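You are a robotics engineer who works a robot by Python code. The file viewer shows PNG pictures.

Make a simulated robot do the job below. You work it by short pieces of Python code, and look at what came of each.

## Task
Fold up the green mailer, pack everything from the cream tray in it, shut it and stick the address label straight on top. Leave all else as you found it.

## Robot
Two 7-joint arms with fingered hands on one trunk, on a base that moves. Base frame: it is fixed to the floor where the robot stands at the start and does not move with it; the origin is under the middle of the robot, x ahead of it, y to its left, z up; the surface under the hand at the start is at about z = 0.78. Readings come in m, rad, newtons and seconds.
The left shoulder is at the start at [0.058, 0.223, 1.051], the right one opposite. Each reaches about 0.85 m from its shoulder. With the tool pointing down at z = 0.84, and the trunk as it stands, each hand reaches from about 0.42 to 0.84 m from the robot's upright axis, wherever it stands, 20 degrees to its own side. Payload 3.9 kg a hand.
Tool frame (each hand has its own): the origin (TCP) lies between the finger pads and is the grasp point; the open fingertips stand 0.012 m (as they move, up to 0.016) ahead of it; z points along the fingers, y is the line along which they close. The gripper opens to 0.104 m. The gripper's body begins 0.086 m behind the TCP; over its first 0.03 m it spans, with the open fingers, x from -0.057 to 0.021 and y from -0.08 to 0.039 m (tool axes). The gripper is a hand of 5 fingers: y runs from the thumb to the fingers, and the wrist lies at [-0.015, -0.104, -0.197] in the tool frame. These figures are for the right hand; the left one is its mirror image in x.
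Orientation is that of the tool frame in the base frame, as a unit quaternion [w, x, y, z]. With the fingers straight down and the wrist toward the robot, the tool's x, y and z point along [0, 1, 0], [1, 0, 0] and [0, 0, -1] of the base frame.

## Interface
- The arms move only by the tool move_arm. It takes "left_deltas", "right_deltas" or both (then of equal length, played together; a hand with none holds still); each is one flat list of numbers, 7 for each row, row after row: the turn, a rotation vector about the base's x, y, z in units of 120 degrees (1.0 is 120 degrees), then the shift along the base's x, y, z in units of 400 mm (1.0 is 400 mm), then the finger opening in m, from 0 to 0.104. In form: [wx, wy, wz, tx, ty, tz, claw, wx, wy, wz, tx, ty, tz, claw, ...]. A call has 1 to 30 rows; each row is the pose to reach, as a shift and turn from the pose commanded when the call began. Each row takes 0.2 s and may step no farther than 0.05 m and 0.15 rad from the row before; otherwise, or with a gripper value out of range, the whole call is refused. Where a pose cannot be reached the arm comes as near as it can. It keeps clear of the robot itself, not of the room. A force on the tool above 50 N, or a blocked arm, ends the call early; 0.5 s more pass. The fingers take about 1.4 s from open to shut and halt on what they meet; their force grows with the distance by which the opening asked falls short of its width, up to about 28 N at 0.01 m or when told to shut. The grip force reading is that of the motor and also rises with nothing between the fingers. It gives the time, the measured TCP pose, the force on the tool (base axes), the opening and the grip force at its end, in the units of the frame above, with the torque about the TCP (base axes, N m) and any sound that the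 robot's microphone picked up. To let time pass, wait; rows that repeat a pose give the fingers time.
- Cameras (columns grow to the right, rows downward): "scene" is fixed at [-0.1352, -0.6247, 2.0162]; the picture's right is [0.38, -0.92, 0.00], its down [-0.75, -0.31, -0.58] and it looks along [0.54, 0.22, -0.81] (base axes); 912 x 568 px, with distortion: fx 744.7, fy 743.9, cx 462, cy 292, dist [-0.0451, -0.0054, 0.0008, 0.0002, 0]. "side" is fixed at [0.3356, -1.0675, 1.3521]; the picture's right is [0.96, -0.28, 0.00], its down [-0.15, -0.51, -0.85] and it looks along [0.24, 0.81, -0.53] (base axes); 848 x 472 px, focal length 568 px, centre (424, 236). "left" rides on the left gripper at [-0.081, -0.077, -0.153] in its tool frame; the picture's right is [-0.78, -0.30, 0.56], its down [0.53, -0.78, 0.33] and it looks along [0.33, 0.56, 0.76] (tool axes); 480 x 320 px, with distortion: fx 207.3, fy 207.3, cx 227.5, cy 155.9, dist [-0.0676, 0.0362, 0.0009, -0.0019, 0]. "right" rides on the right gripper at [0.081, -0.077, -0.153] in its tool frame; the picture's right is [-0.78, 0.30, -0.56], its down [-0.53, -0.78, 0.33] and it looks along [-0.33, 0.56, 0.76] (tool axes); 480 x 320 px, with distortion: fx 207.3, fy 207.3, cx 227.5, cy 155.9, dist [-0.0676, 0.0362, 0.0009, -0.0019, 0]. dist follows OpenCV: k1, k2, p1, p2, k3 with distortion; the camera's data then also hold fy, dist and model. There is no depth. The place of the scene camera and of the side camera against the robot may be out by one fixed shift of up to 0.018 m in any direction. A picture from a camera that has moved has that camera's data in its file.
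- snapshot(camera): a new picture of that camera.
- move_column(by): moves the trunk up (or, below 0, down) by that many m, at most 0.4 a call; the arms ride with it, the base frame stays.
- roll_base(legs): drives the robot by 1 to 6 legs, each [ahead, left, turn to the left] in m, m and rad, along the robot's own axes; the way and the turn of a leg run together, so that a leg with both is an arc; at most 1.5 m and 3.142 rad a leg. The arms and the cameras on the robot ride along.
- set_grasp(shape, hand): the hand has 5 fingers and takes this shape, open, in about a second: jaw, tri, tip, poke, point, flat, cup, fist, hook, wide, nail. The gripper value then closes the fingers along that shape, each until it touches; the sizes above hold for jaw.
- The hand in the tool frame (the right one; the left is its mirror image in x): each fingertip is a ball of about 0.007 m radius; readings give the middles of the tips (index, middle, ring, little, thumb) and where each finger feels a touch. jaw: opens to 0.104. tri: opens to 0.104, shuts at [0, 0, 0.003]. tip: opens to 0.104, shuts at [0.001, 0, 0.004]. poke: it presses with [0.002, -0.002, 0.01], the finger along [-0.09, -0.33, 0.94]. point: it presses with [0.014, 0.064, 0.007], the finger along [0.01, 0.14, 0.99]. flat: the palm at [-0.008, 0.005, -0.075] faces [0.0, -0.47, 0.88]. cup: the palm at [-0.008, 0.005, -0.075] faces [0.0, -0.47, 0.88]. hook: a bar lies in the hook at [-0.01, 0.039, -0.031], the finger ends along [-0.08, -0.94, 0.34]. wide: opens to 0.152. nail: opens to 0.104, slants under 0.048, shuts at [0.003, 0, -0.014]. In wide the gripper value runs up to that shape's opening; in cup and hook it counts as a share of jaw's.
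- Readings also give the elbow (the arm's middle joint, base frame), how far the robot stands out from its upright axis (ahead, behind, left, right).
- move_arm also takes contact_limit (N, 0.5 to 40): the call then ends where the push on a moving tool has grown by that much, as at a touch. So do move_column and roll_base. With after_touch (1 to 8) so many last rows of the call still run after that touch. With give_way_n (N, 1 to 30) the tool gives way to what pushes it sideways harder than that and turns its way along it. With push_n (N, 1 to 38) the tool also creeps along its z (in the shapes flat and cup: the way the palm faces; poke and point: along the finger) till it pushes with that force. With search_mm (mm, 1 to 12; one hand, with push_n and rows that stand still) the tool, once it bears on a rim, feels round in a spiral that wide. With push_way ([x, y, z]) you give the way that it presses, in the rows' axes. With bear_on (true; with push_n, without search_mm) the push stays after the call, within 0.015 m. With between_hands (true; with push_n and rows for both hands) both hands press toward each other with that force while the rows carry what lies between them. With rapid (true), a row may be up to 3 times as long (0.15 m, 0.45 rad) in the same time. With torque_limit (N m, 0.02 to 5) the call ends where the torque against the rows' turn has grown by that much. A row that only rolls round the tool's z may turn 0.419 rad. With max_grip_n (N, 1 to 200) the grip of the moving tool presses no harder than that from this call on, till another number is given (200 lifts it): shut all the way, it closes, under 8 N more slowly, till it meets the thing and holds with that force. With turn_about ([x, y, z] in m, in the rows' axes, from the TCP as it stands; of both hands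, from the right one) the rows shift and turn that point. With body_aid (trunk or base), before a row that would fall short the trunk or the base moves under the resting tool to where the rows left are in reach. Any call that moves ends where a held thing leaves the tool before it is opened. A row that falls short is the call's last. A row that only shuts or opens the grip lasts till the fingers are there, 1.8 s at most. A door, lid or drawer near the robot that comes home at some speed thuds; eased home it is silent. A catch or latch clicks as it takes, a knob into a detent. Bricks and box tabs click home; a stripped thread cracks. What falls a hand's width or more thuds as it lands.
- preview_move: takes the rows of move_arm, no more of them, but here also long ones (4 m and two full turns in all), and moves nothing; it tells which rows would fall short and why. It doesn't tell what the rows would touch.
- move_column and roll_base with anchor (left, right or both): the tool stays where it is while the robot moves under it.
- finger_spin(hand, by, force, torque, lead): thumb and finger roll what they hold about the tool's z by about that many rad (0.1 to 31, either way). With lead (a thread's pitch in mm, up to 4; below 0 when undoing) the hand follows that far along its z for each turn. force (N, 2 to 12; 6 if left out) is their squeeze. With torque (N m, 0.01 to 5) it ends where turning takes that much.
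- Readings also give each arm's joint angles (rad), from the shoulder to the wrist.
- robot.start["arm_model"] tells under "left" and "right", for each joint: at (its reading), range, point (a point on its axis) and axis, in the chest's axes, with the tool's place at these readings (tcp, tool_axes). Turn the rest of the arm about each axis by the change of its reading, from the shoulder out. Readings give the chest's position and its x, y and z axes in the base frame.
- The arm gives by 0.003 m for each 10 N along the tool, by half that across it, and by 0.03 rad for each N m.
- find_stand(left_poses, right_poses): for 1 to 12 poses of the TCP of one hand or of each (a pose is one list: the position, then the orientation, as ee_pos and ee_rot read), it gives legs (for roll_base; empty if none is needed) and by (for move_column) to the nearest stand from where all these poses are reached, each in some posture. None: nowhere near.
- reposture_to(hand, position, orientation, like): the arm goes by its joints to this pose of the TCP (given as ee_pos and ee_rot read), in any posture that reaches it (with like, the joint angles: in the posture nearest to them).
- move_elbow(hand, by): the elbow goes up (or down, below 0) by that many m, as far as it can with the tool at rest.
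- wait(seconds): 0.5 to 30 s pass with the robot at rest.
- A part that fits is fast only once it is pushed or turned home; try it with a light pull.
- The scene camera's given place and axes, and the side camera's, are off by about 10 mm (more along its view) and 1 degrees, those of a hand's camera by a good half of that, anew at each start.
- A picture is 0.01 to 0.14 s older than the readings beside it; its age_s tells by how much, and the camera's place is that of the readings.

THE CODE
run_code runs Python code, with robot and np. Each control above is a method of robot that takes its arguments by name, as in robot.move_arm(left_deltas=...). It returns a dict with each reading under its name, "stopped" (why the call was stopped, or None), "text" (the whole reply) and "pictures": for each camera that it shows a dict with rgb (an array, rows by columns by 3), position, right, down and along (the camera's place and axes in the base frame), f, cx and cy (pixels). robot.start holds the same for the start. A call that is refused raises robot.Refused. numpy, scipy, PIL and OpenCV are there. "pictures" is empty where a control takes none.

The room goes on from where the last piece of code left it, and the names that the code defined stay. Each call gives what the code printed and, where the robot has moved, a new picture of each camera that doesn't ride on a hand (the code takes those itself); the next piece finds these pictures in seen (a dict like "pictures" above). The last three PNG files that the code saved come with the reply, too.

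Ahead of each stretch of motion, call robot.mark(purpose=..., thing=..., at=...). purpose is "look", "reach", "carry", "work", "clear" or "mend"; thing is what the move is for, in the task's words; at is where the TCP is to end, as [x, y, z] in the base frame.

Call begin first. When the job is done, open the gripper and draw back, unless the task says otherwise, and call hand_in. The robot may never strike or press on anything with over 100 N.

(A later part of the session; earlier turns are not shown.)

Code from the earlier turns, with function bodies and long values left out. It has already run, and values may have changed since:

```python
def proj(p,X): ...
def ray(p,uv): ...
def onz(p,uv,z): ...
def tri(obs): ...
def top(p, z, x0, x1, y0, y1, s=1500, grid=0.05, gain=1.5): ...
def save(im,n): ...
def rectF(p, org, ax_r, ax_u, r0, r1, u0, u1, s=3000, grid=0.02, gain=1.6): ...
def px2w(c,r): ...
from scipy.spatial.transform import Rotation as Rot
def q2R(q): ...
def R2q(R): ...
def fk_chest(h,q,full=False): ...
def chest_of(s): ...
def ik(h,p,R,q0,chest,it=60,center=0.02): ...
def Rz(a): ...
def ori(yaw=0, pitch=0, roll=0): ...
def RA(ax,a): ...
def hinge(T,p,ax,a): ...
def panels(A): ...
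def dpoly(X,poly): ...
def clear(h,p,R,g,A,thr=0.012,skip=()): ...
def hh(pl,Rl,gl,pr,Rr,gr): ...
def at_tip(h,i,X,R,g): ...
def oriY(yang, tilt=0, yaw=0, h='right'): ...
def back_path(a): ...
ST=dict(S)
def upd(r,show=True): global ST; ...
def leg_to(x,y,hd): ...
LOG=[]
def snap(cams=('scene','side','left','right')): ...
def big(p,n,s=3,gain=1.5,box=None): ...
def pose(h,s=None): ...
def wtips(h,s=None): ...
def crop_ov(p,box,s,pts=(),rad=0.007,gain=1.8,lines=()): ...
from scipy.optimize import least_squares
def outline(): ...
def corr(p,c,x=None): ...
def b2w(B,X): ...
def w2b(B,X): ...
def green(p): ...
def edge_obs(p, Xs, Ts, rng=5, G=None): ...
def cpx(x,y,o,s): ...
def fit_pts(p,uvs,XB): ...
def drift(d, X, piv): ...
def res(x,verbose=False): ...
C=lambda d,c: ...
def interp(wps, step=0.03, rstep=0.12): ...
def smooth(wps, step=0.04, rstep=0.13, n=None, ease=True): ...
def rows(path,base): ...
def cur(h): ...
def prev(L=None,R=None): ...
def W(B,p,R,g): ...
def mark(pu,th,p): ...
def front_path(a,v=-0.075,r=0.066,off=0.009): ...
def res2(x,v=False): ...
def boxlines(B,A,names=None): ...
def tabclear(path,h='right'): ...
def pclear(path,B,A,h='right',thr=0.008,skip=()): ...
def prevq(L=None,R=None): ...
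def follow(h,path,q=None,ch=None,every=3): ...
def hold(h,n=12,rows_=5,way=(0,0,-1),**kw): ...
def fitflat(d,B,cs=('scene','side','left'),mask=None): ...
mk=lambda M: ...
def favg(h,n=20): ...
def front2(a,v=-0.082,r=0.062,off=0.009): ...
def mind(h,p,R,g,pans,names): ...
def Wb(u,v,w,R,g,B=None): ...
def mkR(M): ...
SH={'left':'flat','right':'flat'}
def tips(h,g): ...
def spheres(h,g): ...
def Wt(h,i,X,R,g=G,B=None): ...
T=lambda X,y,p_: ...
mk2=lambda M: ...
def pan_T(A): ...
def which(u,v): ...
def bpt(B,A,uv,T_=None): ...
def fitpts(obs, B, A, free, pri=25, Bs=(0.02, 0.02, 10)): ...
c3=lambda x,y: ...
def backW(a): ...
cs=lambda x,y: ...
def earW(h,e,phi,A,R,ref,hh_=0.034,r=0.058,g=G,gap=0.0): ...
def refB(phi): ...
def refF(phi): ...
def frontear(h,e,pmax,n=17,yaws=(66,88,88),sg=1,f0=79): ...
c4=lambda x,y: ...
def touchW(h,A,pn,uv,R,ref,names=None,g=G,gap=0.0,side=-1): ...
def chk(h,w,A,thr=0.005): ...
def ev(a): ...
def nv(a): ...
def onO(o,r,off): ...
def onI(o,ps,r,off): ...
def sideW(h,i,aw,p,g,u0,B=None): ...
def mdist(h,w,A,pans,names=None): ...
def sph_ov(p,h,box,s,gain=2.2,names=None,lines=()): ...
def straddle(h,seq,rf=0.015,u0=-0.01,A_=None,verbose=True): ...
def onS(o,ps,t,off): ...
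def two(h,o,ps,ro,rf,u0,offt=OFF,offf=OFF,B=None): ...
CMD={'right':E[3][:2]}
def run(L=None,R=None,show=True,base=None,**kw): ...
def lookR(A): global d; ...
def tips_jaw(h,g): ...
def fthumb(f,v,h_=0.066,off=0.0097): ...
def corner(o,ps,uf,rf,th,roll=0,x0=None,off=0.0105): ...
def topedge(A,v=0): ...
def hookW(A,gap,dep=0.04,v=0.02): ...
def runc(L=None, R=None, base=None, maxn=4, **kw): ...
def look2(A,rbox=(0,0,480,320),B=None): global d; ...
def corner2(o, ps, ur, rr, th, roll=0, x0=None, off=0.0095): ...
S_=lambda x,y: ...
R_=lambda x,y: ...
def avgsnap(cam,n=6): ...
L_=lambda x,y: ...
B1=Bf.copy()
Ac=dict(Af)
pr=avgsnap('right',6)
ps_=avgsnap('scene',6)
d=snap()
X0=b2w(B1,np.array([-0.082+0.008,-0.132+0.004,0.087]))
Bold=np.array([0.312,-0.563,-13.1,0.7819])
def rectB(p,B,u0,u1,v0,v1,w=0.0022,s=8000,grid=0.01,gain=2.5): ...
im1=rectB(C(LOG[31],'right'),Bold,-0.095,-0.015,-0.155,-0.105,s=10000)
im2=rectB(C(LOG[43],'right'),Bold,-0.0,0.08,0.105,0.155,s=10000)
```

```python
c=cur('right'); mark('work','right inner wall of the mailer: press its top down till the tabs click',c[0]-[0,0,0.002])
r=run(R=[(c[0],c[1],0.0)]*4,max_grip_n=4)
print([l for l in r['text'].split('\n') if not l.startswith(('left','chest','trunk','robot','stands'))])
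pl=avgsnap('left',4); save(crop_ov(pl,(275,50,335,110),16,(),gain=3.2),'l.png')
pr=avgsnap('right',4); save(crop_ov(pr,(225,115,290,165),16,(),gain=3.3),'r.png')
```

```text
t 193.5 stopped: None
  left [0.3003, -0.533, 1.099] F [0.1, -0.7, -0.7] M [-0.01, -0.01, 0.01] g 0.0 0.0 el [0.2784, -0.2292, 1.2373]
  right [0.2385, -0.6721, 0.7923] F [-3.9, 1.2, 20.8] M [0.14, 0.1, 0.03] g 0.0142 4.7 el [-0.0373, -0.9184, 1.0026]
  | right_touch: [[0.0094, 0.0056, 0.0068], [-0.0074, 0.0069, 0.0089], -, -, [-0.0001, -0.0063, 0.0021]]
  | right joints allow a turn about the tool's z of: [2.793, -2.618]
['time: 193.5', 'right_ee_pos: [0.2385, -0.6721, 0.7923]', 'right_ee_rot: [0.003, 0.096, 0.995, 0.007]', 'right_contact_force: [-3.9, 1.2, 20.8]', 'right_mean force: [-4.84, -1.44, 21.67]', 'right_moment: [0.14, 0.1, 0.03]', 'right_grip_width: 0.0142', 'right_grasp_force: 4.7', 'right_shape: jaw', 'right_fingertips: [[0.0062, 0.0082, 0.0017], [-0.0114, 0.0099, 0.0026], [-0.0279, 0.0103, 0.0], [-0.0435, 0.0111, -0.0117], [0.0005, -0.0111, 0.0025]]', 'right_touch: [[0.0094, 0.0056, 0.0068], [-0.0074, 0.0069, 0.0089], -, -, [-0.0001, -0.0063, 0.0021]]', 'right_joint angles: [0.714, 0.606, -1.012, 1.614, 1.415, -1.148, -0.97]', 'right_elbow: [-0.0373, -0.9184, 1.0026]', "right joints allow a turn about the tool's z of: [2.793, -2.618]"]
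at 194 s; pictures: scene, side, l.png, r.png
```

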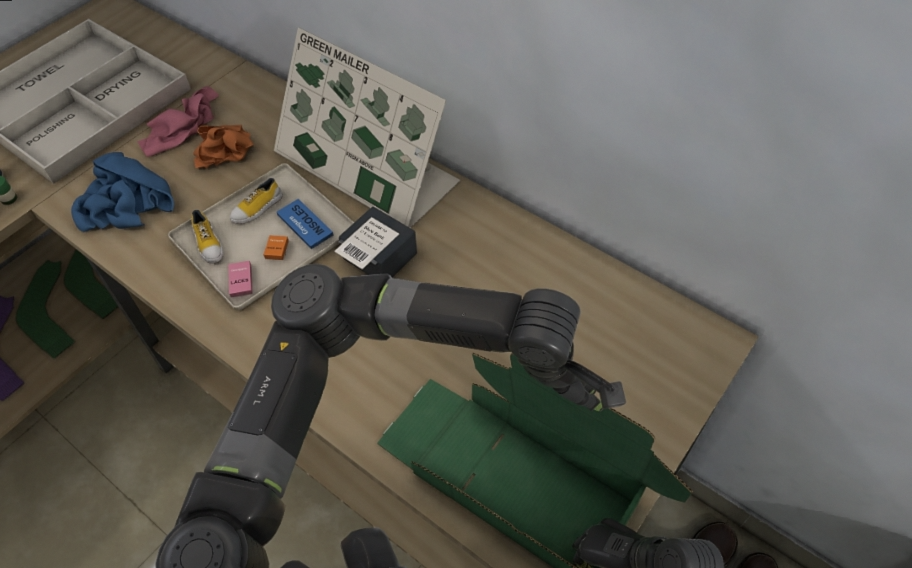

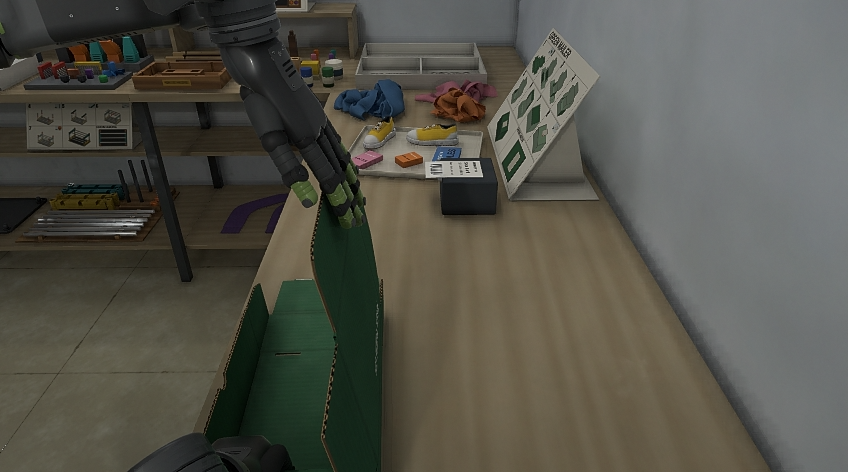

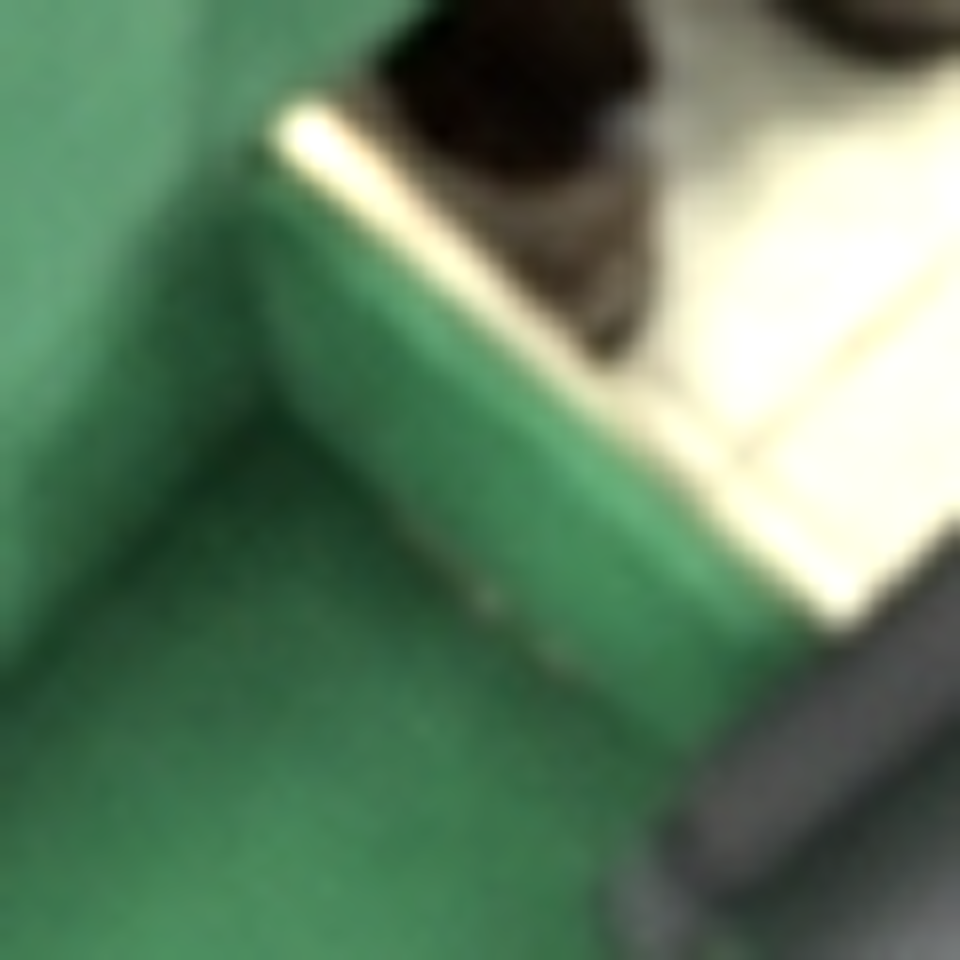

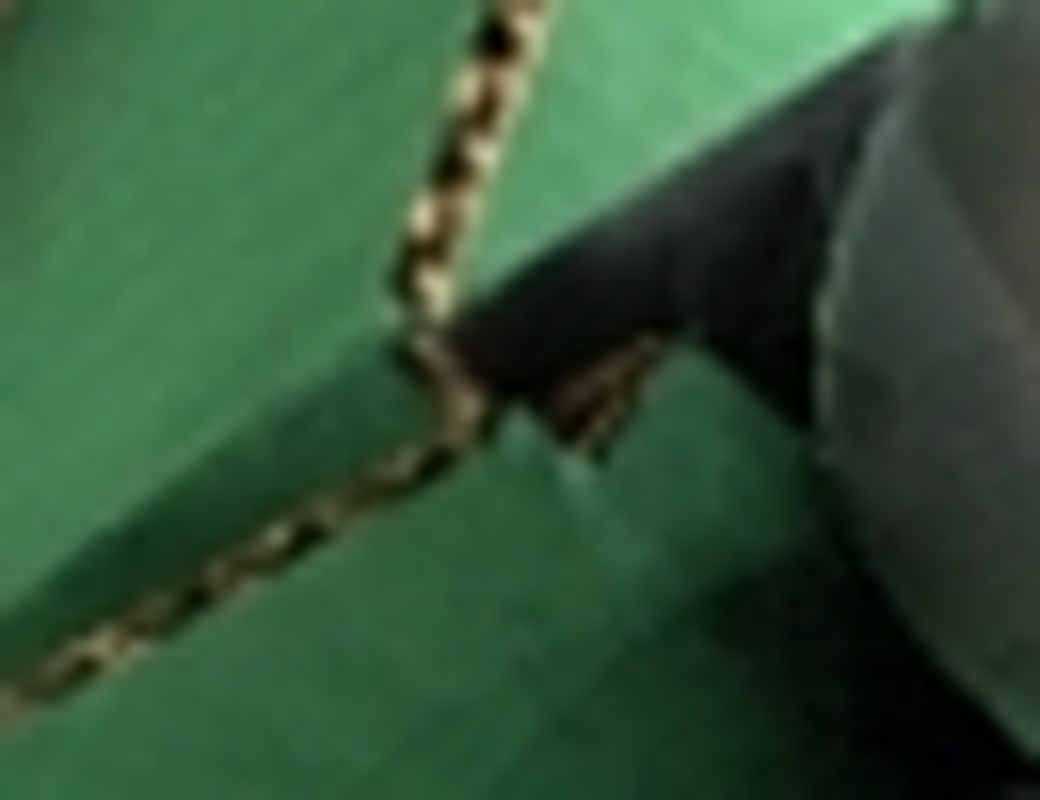

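```python
for i,dd in enumerate(LOG):
    s=dd['st']
    for h in ('left','right'):
        if s.get(h+'_grasp_force',0)>8 and s.get(h+'_shape')=='jaw': print(i,s['time'],h,s[h+'_grip_width'],s[h+'_grasp_force'],s[h+'_fingertips'],s.get(h+'_touch'))
ims=[]
for i in (44,45,46):
    p=C(LOG[i],'right'); ims.append(big(p,None,8,3.0,(200,110,290,200)))
save(np.hstack(ims),'a.png')
```

```text
6 23.9 right 0.0004 14.1 [[0.0071, 0.0044, 0.004], [-0.0099, 0.0054, 0.0033], [-0.0265, 0.0035, -0.0004], [-0.0426, 0.0023, -0.0121], [0.0001, -0.01, 0.0031]] [[0.0062, 0.0004, 0.0061], [-0.0105, -0.0005, 0.0049], [-0.0271, -0.0019, 0.0012], None, [0.0, -0.004, 0.0006]]
7 25.7 right 0.0003 14.5 [[0.0071, 0.0044, 0.004], [-0.01, 0.0052, 0.0037], [-0.0265, 0.0035, -0.0004], [-0.0426, 0.0023, -0.0121], [0.0002, -0.0099, 0.002]] [[0.0069, 0.0005, 0.0068], [-0.0099, -0.0003, 0.0053], [-0.0273, -0.0016, 0.0018], None, [0.0004, -0.0051, 0.0009]]
44 183.5 right 0.0385 10.6 [[0.0052, 0.0259, 0.0048], [-0.0112, 0.0267, 0.0031], [-0.0279, 0.036, 0.0005], [-0.0427, 0.0268, -0.0116], [0.001, -0.0211, 0.0023]] [[0.0056, 0.0215, 0.0073], None, None, None, [0.0012, -0.0163, 0.0022]]
45 186.8 right 0.0187 28.5 [[0.0076, 0.0158, 0.0028], [-0.01, 0.0166, 0.0028], [-0.0279, 0.0174, -0.0005], [-0.0424, 0.0152, -0.0115], [0.0014, -0.0087, 0.0001]] [[0.0082, 0.0106, 0.0048], [-0.0104, 0.0128, 0.0039], [-0.0276, 0.0113, 0.0002], None, [0.0015, -0.0049, -0.0002]]
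46 191.0 right 0.013 28.3 [[0.0025, 0.0113, 0.003], [-0.0111, 0.0109, 0.0031], [-0.028, 0.0107, -0.0009], [-0.0433, 0.0112, -0.0128], [0.0004, -0.0071, 0.0002]] [[0.0016, 0.0076, 0.0036], [-0.011, 0.0073, 0.0025], [-0.0289, 0.0059, -0.0008], [-0.0432, 0.0057, -0.0119], [-0.0003, -0.001, 0.0006]]
47 192.3 right 0.0119 26.8 [[0.0076, 0.0097, 0.0032], [-0.0114, 0.0099, 0.0026], [-0.0281, 0.0099, -0.0013], [-0.043, 0.011, -0.0121], [0.0012, -0.009, -0.0001]] [[0.0082, 0.0063, 0.0024], [-0.0106, 0.0056, 0.0017], [-0.0275, 0.0054, -0.0007], [-0.0424, 0.0053, -0.0117], [0.0017, -0.0027, -0.0001]]
at 194 s; pictures: none, as the robot has not moved
```

```python
p0,Ra,_=cur('right')
Rn=Rot.from_rotvec(Ra[:,0]*np.radians(-20)).as_matrix()@Ra
print(np.round(Rz(-B1[2])@Rn[:,2],2),np.round(Rz(-B1[2])@Ra[:,2],2))
if (Rz(-B1[2])@Rn[:,2])[1]<0: Rn=Rot.from_rotvec(Ra[:,0]*np.radians(20)).as_matrix()@Ra
CMD['right']=(p0-[0,0,0.0075],Ra)
pn=p0.copy(); pn[2]=0.7819+0.036
PR=[(p0+[0,0,0.002],Ra,0.017)]+smooth([(p0+[0,0,0.002],Ra,0.017),(pn,Rn,0.017)],n=4)
mark('work','right inner wall of the mailer: press its top down till the tabs click',pn-[0,0,0.012])
r=runc(R=PR,base='cmd')
c=cur('right')
r=run(R=[(c[0],c[1],0.0)]*8,push_n=33,push_way=[0,0,-1],max_grip_n=6)
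print([l for l in r['text'].split('\n') if not l.startswith(('left','chest','trunk','robot','stands'))])
pl=avgsnap('left',4); save(crop_ov(pl,(275,50,335,110),16,(),gain=3.2),'l.png')
pr=avgsnap('right',4); save(crop_ov(pr,(160,60,340,230),6,(),gain=3.0),'r.png')
```

```text
[ 0.    0.36 -0.93] [ 0.    0.01 -1.  ]
t 195.1 stopped: None
  left [0.3035, -0.5339, 1.1005] F [0.3, -0.8, 1.8] M [-0.04, -0.04, -0.1] g 0.0 0.0 el [0.2798, -0.2307, 1.2367]
  right [0.2406, -0.6757, 0.8137] F [0.0, 1.9, -1.1] M [-0.45, 0.13, 0.17] g 0.0182 0.0 el [-0.0688, -0.9218, 0.9899]
  | left_touch: [-, [0.0088, 0.0598, -0.0438], -, -, [-0.0432, 0.0626, -0.0456]]
  | right_touch: [[0.0068, 0.0062, 0.001], -, -, [-0.0481, 0.015, -0.0642], [-0.0005, -0.0154, 0.0049]]
  | right joints allow a turn about the tool's z of: [2.793, -2.269]
t 198.4 stopped: None
  left [0.2993, -0.5346, 1.1005] F [0.6, -0.1, 1.7] M [-0.07, -0.08, -0.14] g 0.0959 0.1 el [0.2776, -0.23, 1.2393]
  right [0.2414, -0.6793, 0.7956] F [-5.0, -6.3, 33.0] M [-1.1, -0.04, 0.21] g 0.0155 6.1 el [-0.0678, -0.9174, 0.9839]
  | left_touch: [[-0.0118, 0.0624, -0.0473], -, -, -, [-0.0406, 0.0632, -0.0446]]
  | right_touch: [[0.0109, 0.0228, -0.0678], [-0.0098, 0.0045, 0.0015], [-0.0278, 0.0035, -0.001], [-0.0477, 0.015, -0.0702], [0.0036, -0.013, 0.0083]]
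  | right joints allow a turn about the tool's z of: [2.967, -2.269]
['time: 198.4', 'right_ee_pos: [0.2414, -0.6793, 0.7956]', 'right_ee_rot: [0.028, 0.091, 0.982, 0.163]', 'right_contact_force: [-5.0, -6.3, 33.0]', 'right_mean force: [-4.29, -6.15, 31.98]', 'right_moment: [-1.1, -0.04, 0.21]', 'right_grip_width: 0.0155', 'right_grasp_force: 6.1', 'right_shape: jaw', 'right_fingertips: [[0.0056, 0.0119, 0.0027], [-0.0111, 0.0106, 0.0026], [-0.0279, 0.0087, 0.0003], [-0.0434, 0.0108, -0.0118], [0.0017, -0.0131, 0.0018]]', 'right_touch: [[0.0109, 0.0228, -0.0678], [-0.0098, 0.0045, 0.0015], [-0.0278, 0.0035, -0.001], [-0.0477, 0.015, -0.0702], [0.0036, -0.013, 0.0083]]', 'right_joint angles: [0.574, 0.625, -0.834, 1.489, 1.749, -1.11, -1.356]', 'right_elbow: [-0.0678, -0.9174, 0.9839]', "right joints allow a turn about the tool's z of: [2.967, -2.269]"]
at 198 s; pictures: scene, side, l.png, r.png
```

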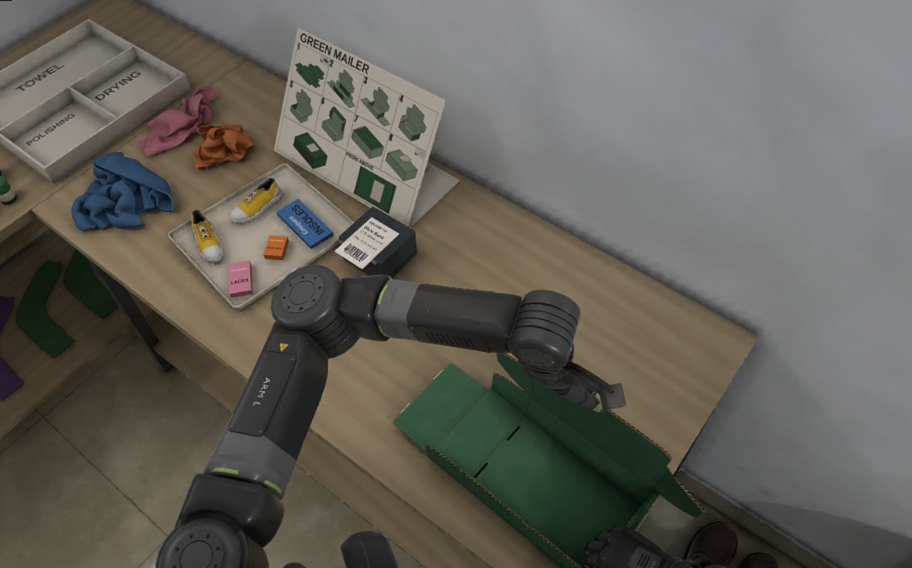

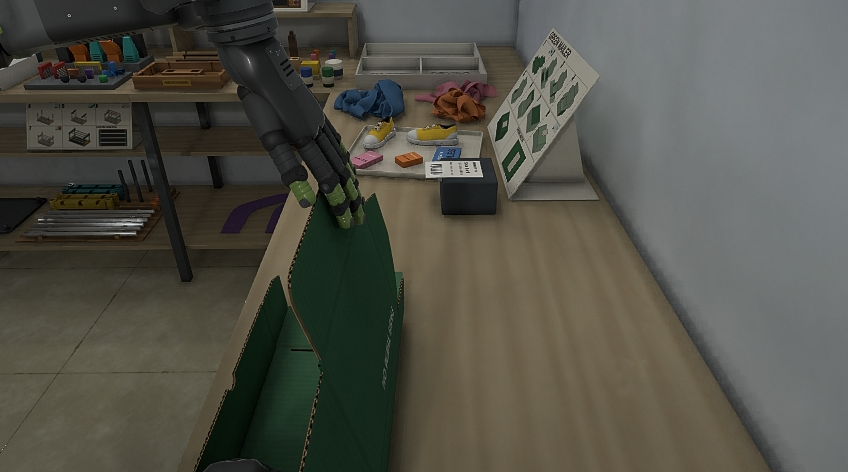

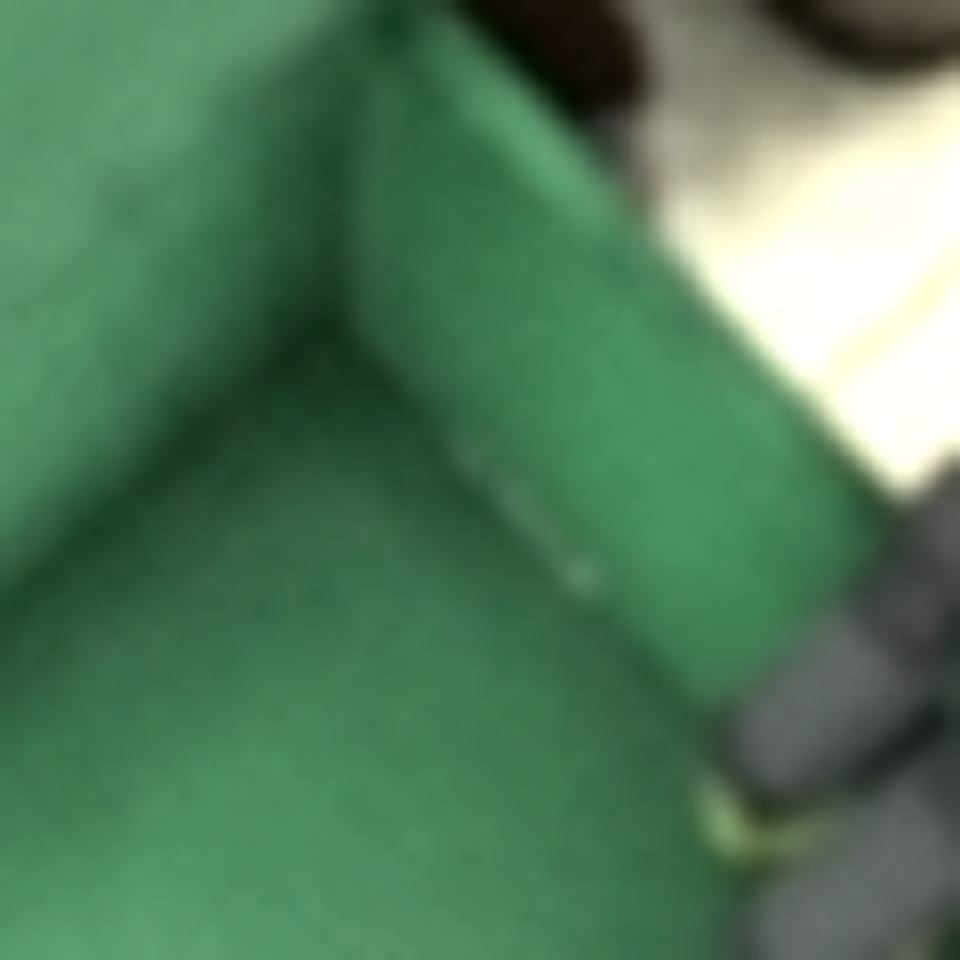

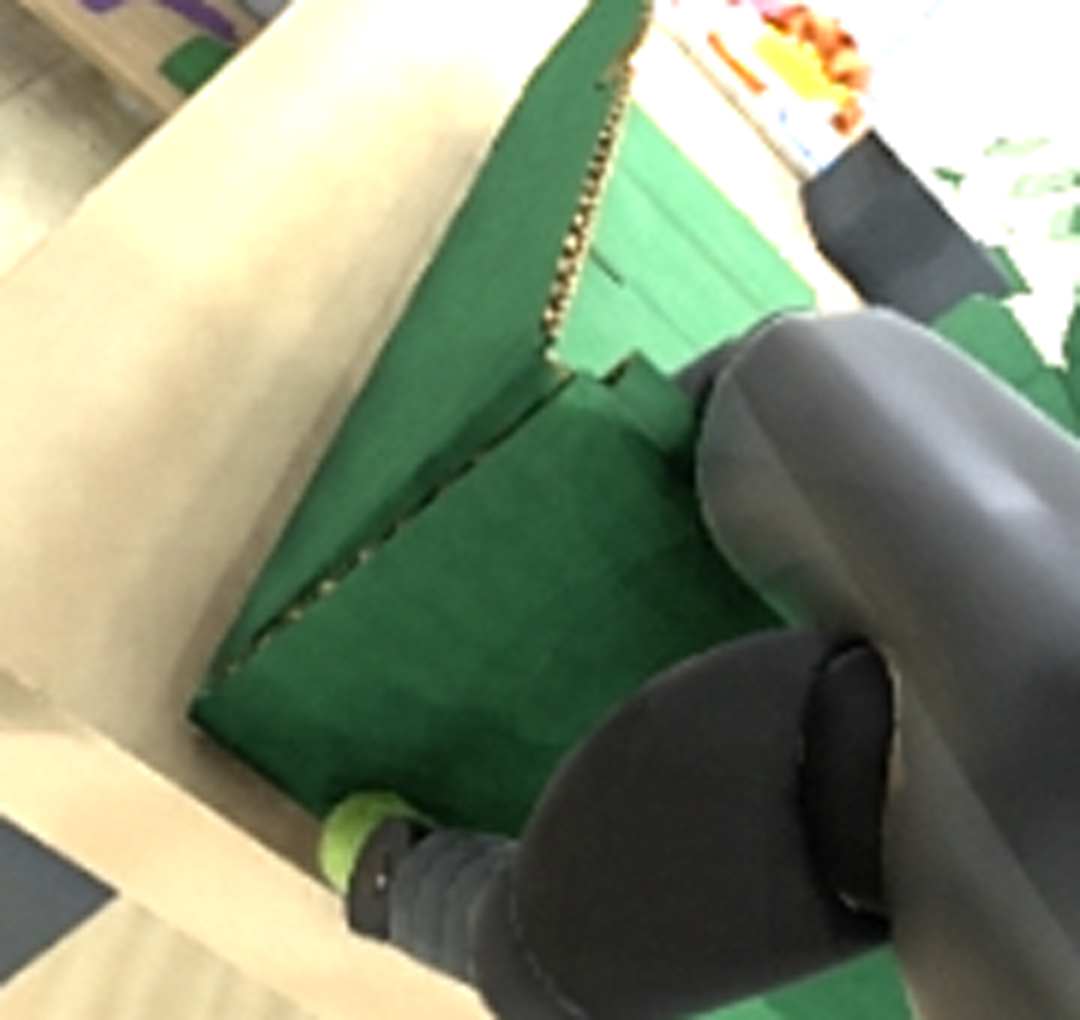

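```python
p0,Ra,_=cur('right')
print(np.round(Rz(-B1[2])@Ra[:,2],3))
ax=Ra[:,0]; Rn=Rot.from_rotvec(ax*np.radians(9)).as_matrix()@Ra
if (Rz(-B1[2])@Rn[:,2])[1]>(Rz(-B1[2])@Ra[:,2])[1]: Rn=Rot.from_rotvec(-ax*np.radians(9)).as_matrix()@Ra
print(np.round(Rz(-B1[2])@Rn[:,2],3))
PR=smooth([(p0,Ra,0.0),(p0+[0,0,0.014],Rn,0.0)],n=4)
mark('work','right inner wall of the mailer: press it out and its top down till the tabs click',p0)
r=runc(R=PR,max_grip_n=10)
c=cur('right')
r=run(R=[(c[0],c[1],0.0)]*8,push_n=35,push_way=[0,0,-1],max_grip_n=200)
print([l for l in r['text'].split('\n') if not l.startswith(('left','chest','trunk','robot','stands'))])
pl=avgsnap('left',4); save(crop_ov(pl,(275,40,345,110),14,(),gain=3.2),'l.png')
pr=avgsnap('right',4); save(crop_ov(pr,(160,60,340,230),6,(),gain=3.0),'r.png')
```

```text
[ 0.023  0.325 -0.945]
[ 0.024  0.173 -0.985]
t 199.7 stopped: None
  left [0.3024, -0.535, 1.0996] F [0.6, -0.4, 0.8] M [-0.01, 0.0, 0.02] g 0.0959 0.2 el [0.2776, -0.23, 1.2393]
  right [0.2414, -0.6768, 0.7942] F [1.2, -2.1, 2.7] M [0.0, 0.05, 0.01] g 0.0118 9.9 el [-0.0597, -0.9203, 0.99]
  | right_touch: [[0.0073, 0.0057, 0.0021], [-0.0097, 0.0032, 0.0023], [-0.0264, 0.0013, -0.0008], [-0.0479, 0.0131, -0.0709], [0.0001, -0.0046, 0.0017]]
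  | right joints allow a turn about the tool's z of: [2.793, -2.443]
t 201.6 stopped: None
  left [0.2994, -0.5336, 1.1004] F [1.2, -0.1, -1.1] M [0.06, -0.02, -0.01] g 0.0959 0.0 el [0.2776, -0.23, 1.2393]
  right [0.2409, -0.6776, 0.7922] F [-5.6, -6.2, 34.7] M [-0.23, 0.15, 0.19] g 0.0085 28.0 el [-0.0534, -0.9184, 0.9905]
  | right_touch: [[0.0045, 0.0062, 0.002], [-0.0106, 0.0041, 0.0025], [-0.0271, 0.0019, -0.001], [-0.0414, 0.0028, -0.0143], [0.0015, -0.0048, 0.0035]]
  | right joints allow a turn about the tool's z of: [2.793, -2.443]
['time: 201.6', 'right_ee_pos: [0.2409, -0.6776, 0.7922]', 'right_ee_rot: [0.015, 0.096, 0.991, 0.097]', 'right_contact_force: [-5.6, -6.2, 34.7]', 'right_mean force: [-3.77, -5.06, 27.8]', 'right_moment: [-0.23, 0.15, 0.19]', 'right_grip_width: 0.0085', 'right_grasp_force: 28.0', 'right_shape: jaw', 'right_fingertips: [[0.0049, 0.0101, 0.0031], [-0.0113, 0.0082, 0.0038], [-0.0267, 0.0069, 0.0001], [-0.0429, 0.0071, -0.0131], [0.0021, -0.0085, 0.0004]]', 'right_touch: [[0.0045, 0.0062, 0.002], [-0.0106, 0.0041, 0.0025], [-0.0271, 0.0019, -0.001], [-0.0414, 0.0028, -0.0143], [0.0015, -0.0048, 0.0035]]', 'right_joint angles: [0.627, 0.621, -0.904, 1.545, 1.6, -1.108, -1.19]', 'right_elbow: [-0.0534, -0.9184, 0.9905]', "right joints allow a turn about the tool's z of: [2.793, -2.443]"]
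at 202 s; pictures: scene, side, l.png, r.png
```

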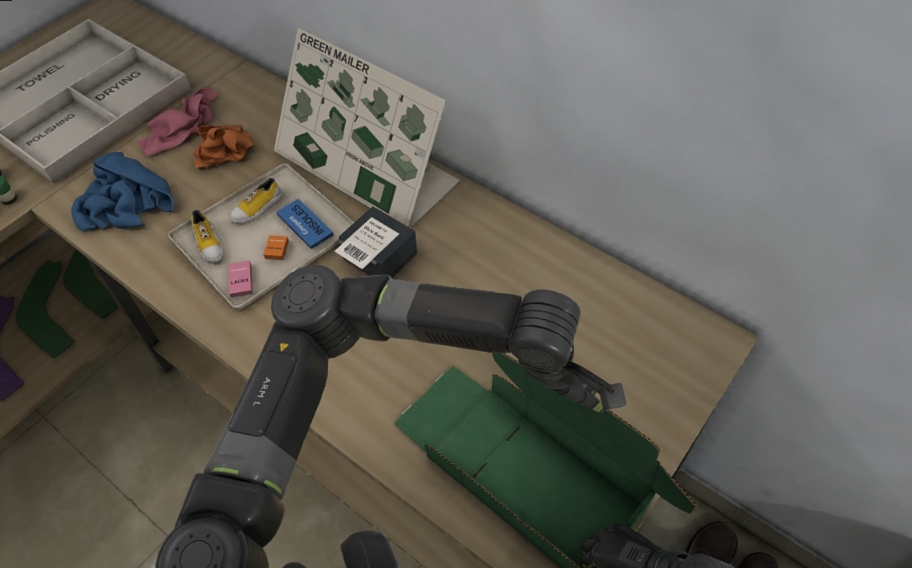

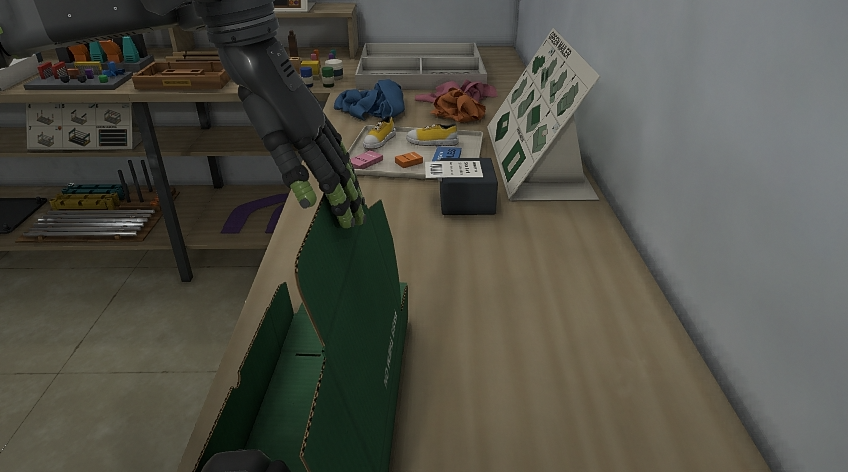

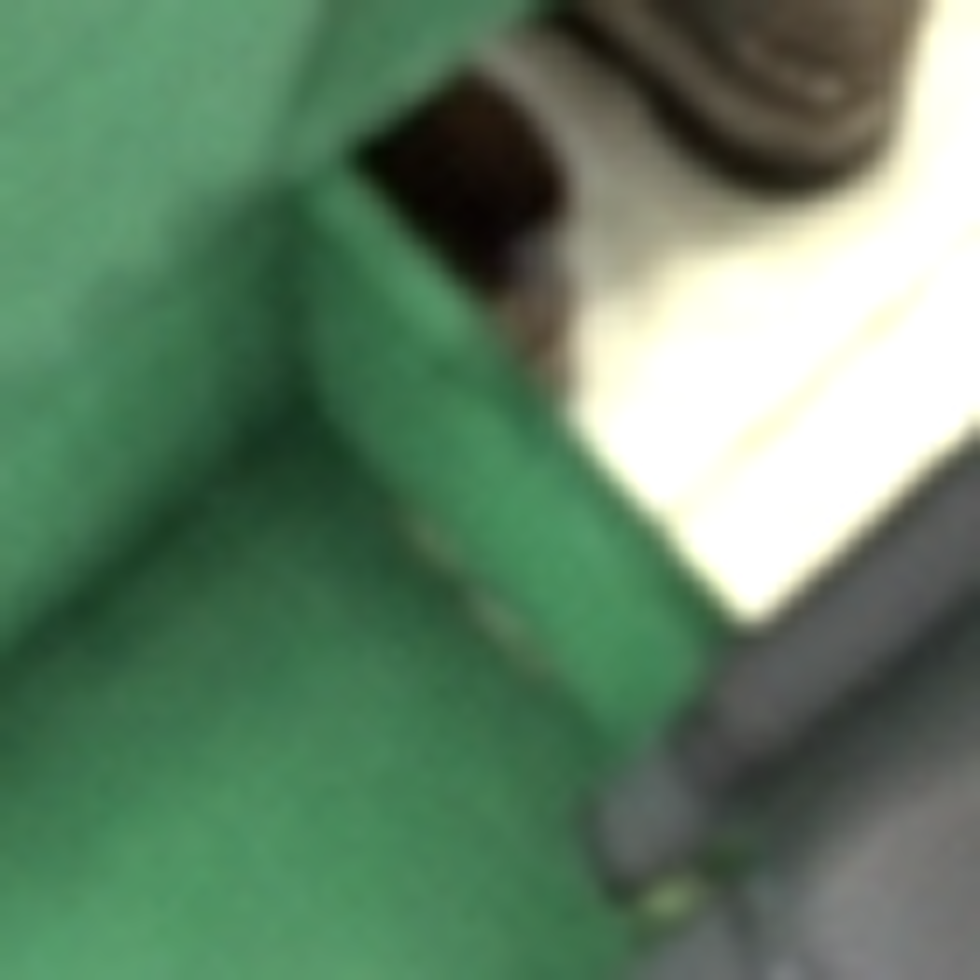

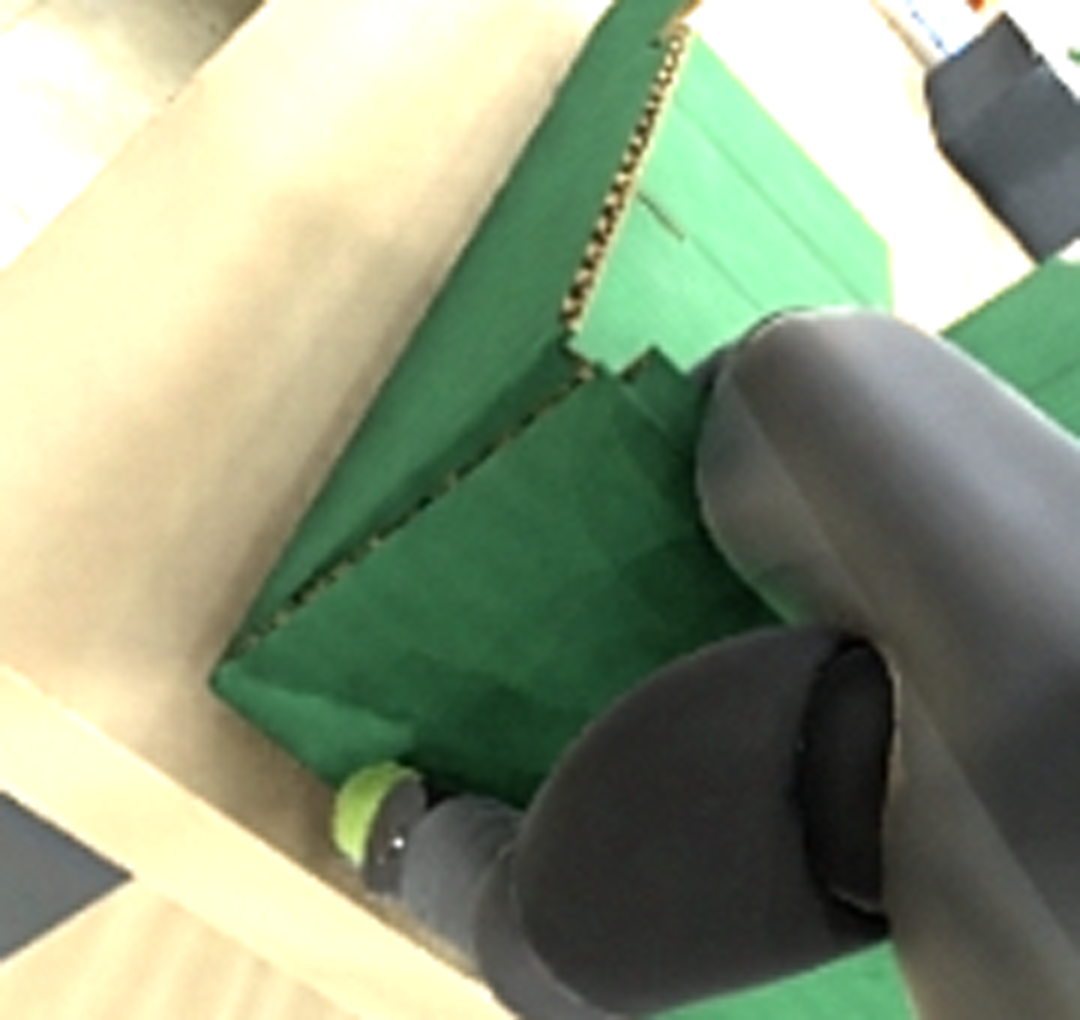

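```python
d=snap(); ps_=avgsnap('scene',3); pd=avgsnap('side',3); pl=avgsnap('left',3)
save(crop_ov(ps_,(380,330,720,568),3.6,(),gain=2.3),'s.png')
save(crop_ov(pd,(170,170,430,472),3.4,(),gain=2.3),'d.png')
save(crop_ov(pl,(160,0,420,260),4.2,(),gain=2.2),'l.png')
```

```text
at 202 s; pictures: s.png, d.png, l.png
```

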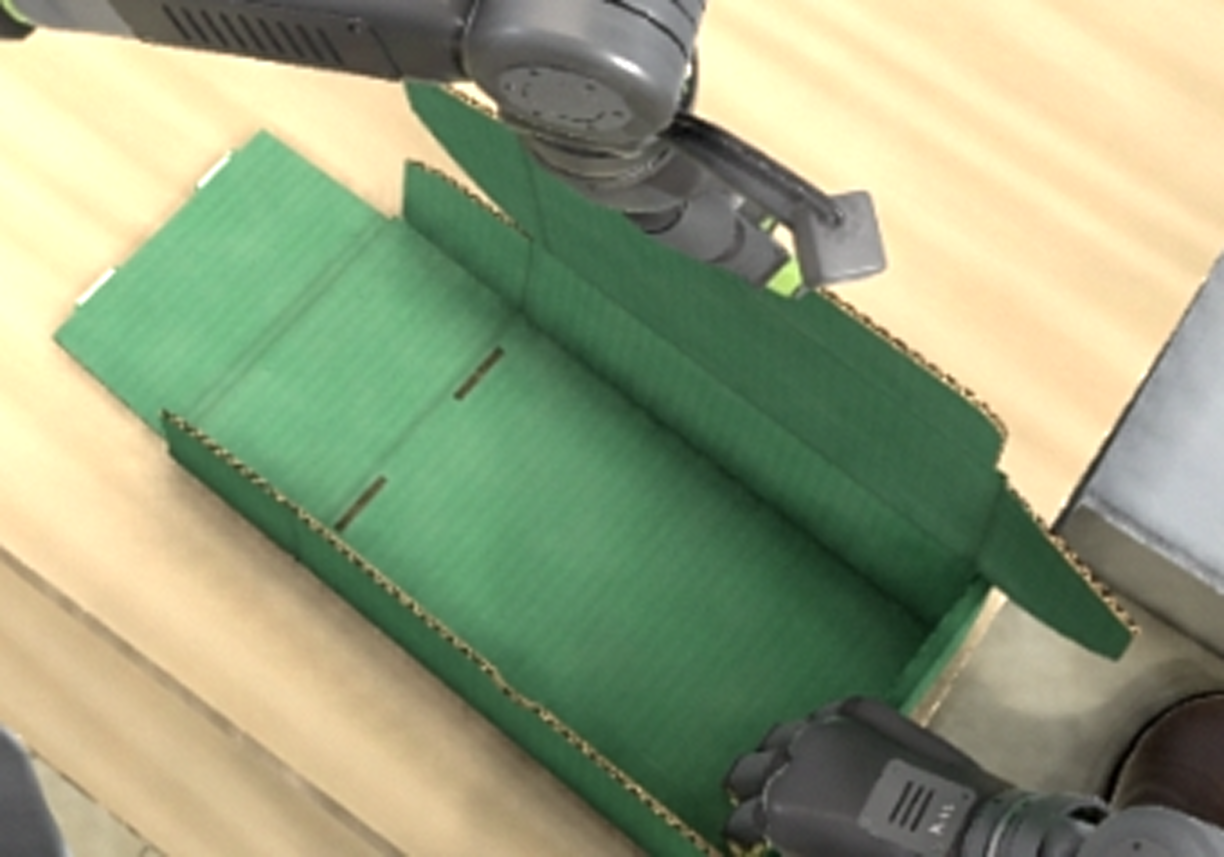

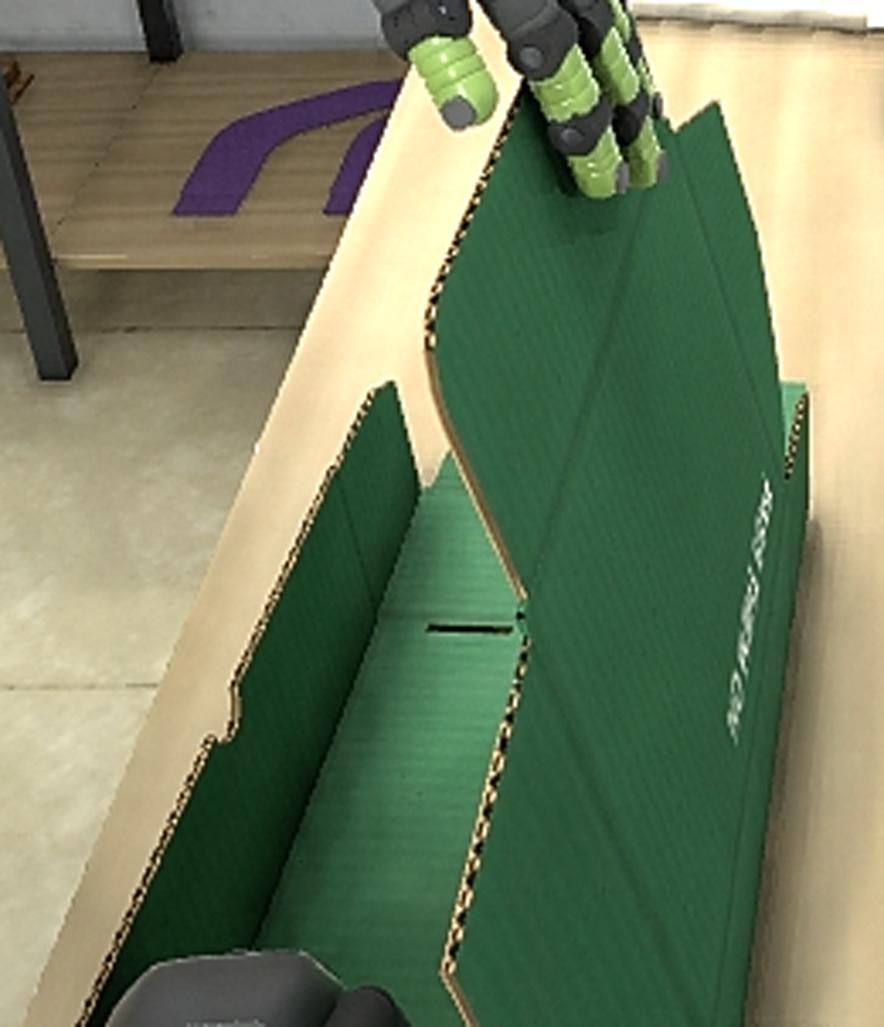

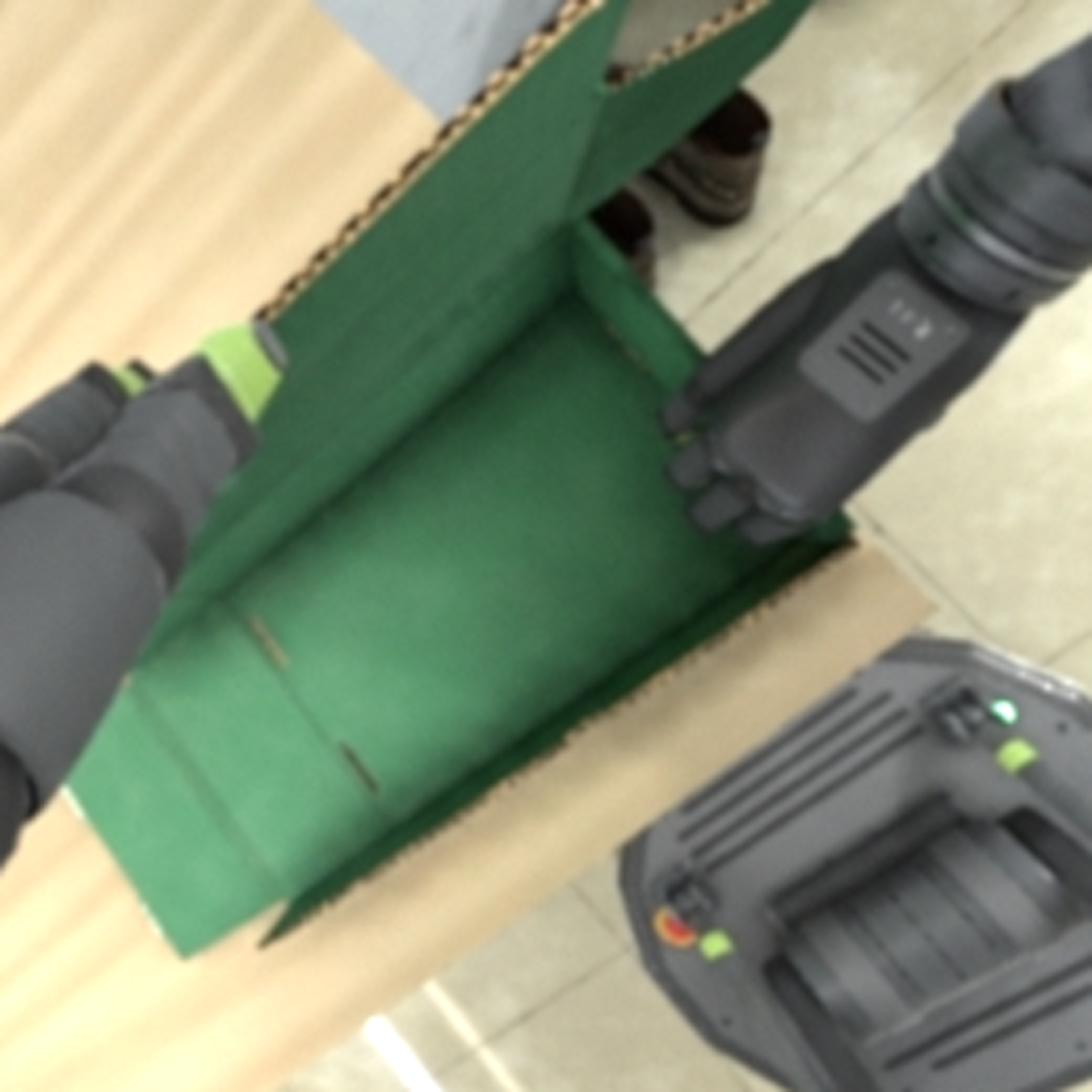

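```python
def fitT(obs,B,A,free,pri=25,tilt=True):
    def pts(x):
        B_=np.r_[x[:3],B[3]]; A_={**A,**dict(zip(free,x[5:]))}; T_=pan_T(A_)
        Rt=Rot.from_euler('xy',[x[3],x[4]],degrees=True).as_matrix(); piv=np.array([0,-0.134,0])
        return B_,A_,[b2w(B_,Rt@(w2b(B_,bpt(B_,A_,[q],T_)[0])-piv)+piv) for p,q,px in obs]
    x0=np.r_[B[:3],0,0,[A.get(k,0) for k in free]]
    def f(x):
        B_,A_,X=pts(x)
        return np.r_[np.concatenate([proj(o[0],X_)-np.array(o[2]) for o,X_ in zip(obs,X)]),x[3]/(3 if tilt else 0.01),x[4]/0.01,(x[5:]-x0[5:])/pri]
    s=least_squares(f,x0,loss='soft_l1',x_scale=np.r_[0.002,0.002,1,1,1,[2]*len(free)]); B_,A_,X=pts(s.x)
    print('B',np.round(B_,4),'tilt',np.round(s.x[3],1),{k:round(float(v),1) for k,v in A_.items()},'res',np.round(np.linalg.norm(s.fun[:2*len(obs)].reshape(-1,2),axis=1),1)); return B_,A_
S_=lambda x,y:cpx(x,y,(380,330),3.6); D_=lambda x,y:cpx(x,y,(170,170),3.4); L_=lambda x,y:cpx(x,y,(160,0),4.2); R_=lambda x,y:cpx(x,y,(160,60),6)
obs=[(ps_,(.081,.305),S_(264,130)),(ps_,(-.081,.305),S_(54,337)),(ps_,(.152,.2135),S_(408,163)),(ps_,(-.152,.2135),S_(164,412)),(ps_,(.046,.127),S_(479,374)),(ps_,(-.046,.127),S_(361,504)),(ps_,(.081,-.305),S_(935,633)),(ps_,(.308,-.198),S_(1134,632)),
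 (pd,(-.046,.127),D_(470,629)),(pd,(-.152,.2135),D_(392,382)),(pd,(.308,.198),D_(718,102)),(pd,(.152,.2135),D_(803,394)),(pd,(.308,-.198),D_(448,970)),(pd,(.341,-.119),D_(523,602)),
 (pl,(.046,.127),L_(266,641)),(pl,(-.046,.127),L_(358,767)),(pl,(-.081,.305),L_(185,960)),(pl,(.046,-.127),L_(624,344)),
 (pr,(-.0875,-.133),R_(222,672)),(pr,(-.170,-.1305),R_(580,338))]
Bf,Af=fitT(obs,B1,{**Ac,'oR':90,'iR':180},['f','b','lid','dR','dL'])
T_=np.array([w2b(Bf,t) for t in wtips('right')]); print(np.round(T_,4))
```

```text
B [  0.3358  -0.5681 -18.6887   0.7819] tilt 0.0 {'f': 86.4, 'b': 89.6, 'lid': 13.2, 'ebR': 90.0, 'efR': 90.0, 'dR': 8.8, 'oR': 90.0, 'iR': 180.0, 'dL': -0.6} res [0.5 0.5 1.6 1.3 0.4 0.3 2.2 0.4 1.  1.5 0.6 0.2 0.6 0.1 0.6 0.4 0.3 0.6
 1.2 0.6]
[[-0.061  -0.1244  0.0091]
 [-0.0447 -0.124   0.0083]
 [-0.0292 -0.1239  0.0118]
 [-0.013  -0.1242  0.025 ]
 [-0.0558 -0.1426  0.0082]]
at 202 s; pictures: none, as the robot has not moved
```

```python
B1=Bf.copy(); Ac={**Af,'b':86,'lid':11}
SH['left']='jaw'
pr0,Rr0,_=cur('right')
def pressW(u,yaw,pit,roll,g,w=0.097,v=-0.1295):
    R=ori(yaw,pit,roll); t=tips('left',g); m=(t[0]+t[1])/2
    return W(B1,np.array([u,v,w])-R@m,R,g)
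for u in (0.026,0.034):
  for yaw in (-88,-78,-68):
    for pit in (28,40):
        w=pressW(u,yaw,pit,0,0.02); print(u,yaw,pit,hh(w[0],w[1],w[2],pr0,Rr0,0.005),[c for c in chk('left',w,Ac,0.02) if c[1] in('lid','dR','b','tuck','f')][:3])
SH['left']='flat'
```

```text
0.026 -88 28 (7, 'ixT', 'palm') [(-1, 'lid', 'palm'), (1, 'lid', 'li'), (1, 'lid', 'wrist')]
0.026 -88 40 (7, 'ixT', 'palm') [(1, 'lid', 'palm'), (3, 'lid', 'li')]
0.026 -78 28 (7, 'ixT', 'palm') []
0.026 -78 40 (7, 'ixT', 'palm') []
0.026 -68 28 (8, 'ixT', 'palm') []
0.026 -68 40 (8, 'ixT', 'palm') []
0.034 -88 28 (15, 'ixT', 'palm') [(-9, 'lid', 'palm'), (-7, 'lid', 'li'), (-7, 'lid', 'wrist')]
0.034 -88 40 (15, 'ixT', 'palm') [(-7, 'lid', 'palm'), (-5, 'lid', 'li'), (-1, 'lid', 'wrist')]
0.034 -78 28 (15, 'ixT', 'palm') [(-2, 'lid', 'palm'), (0, 'lid', 'li'), (5, 'dR', 'li')]
0.034 -78 40 (15, 'ixT', 'palm') [(2, 'lid', 'palm'), (4, 'lid', 'li')]
0.034 -68 28 (16, 'ixT', 'palm') [(5, 'lid', 'li')]
0.034 -68 40 (16, 'ixT', 'palm') []
at 202 s; pictures: none, as the robot has not moved
```

```python
d=snap()
print(ST['text'] if 'text' in ST else '')
r=robot.wait(seconds=0.5); print(r['text'])
big(d['side'],'a.png',2,1.3)
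big(d['scene'],'b.png',2,1.3)
im=np.hstack([big(d['left'],None,2,1.5),big(d['right'],None,2,1.5)]); save(im,'c.png')
```

```text
taken
time: 202.1
left_ee_pos: [0.2994, -0.5336, 1.1005]
left_ee_rot: [-0.202, 0.81, 0.535, -0.132]
left_contact_force: [0.8, -0.3, -0.4]
left_mean force: [0.41, -0.39, 0.28]
left_moment: [-0.03, 0.03, 0.0]
left_grip_width: 0.0959
left_grasp_force: 0.2
left_shape: flat
left_fingertips: [[-0.0111, 0.0959, -0.0243], [0.0106, 0.1064, -0.0187], [0.0319, 0.0985, -0.0246], [0.055, 0.075, -0.0364], [-0.0428, 0.0553, -0.0467]]
left_joint angles: [1.669, 0.468, -1.316, 1.702, 1.539, -1.78, 1.101]
left_elbow: [0.2776, -0.23, 1.2393]
right_ee_pos: [0.2409, -0.6776, 0.7922]
right_ee_rot: [0.015, 0.096, 0.991, 0.097]
right_contact_force: [-6.4, -6.2, 34.1]
right_mean force: [-5.69, -5.82, 33.91]
right_moment: [-0.23, 0.21, 0.18]
right_grip_width: 0.0085
right_grasp_force: 28.3
right_shape: jaw
right_fingertips: [[0.0049, 0.0101, 0.0031], [-0.0113, 0.0082, 0.0038], [-0.0267, 0.0069, 0.0001], [-0.0429, 0.0071, -0.0131], [0.0021, -0.0085, 0.0004]]
right_touch: [[0.005, 0.0057, 0.0022], [-0.0101, 0.0039, 0.0034], [-0.0275, 0.0025, -0.0008], [-0.0424, 0.0025, -0.0137], [0.0024, -0.0045, 0.0024]]
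right_joint angles: [0.627, 0.623, -0.904, 1.545, 1.6, -1.108, -1.19]
right_elbow: [-0.0534, -0.9184, 0.9905]
trunk travel left (down, up): [-0.324, 0.067]
robot x, y, heading: [-0.1251, -0.4846, -0.272]
stands out: [0.531, 0.354, 0.422, 0.483]
chest position: [-0.1474, -0.4763, 1.2102]
chest axes: [[0.9612, -0.2753, -0.0161], [0.2753, 0.9613, 0.0009], [0.0153, -0.0053, 0.9999]]
at 202 s; pictures: scene, side, a.png, b.png, c.png
```

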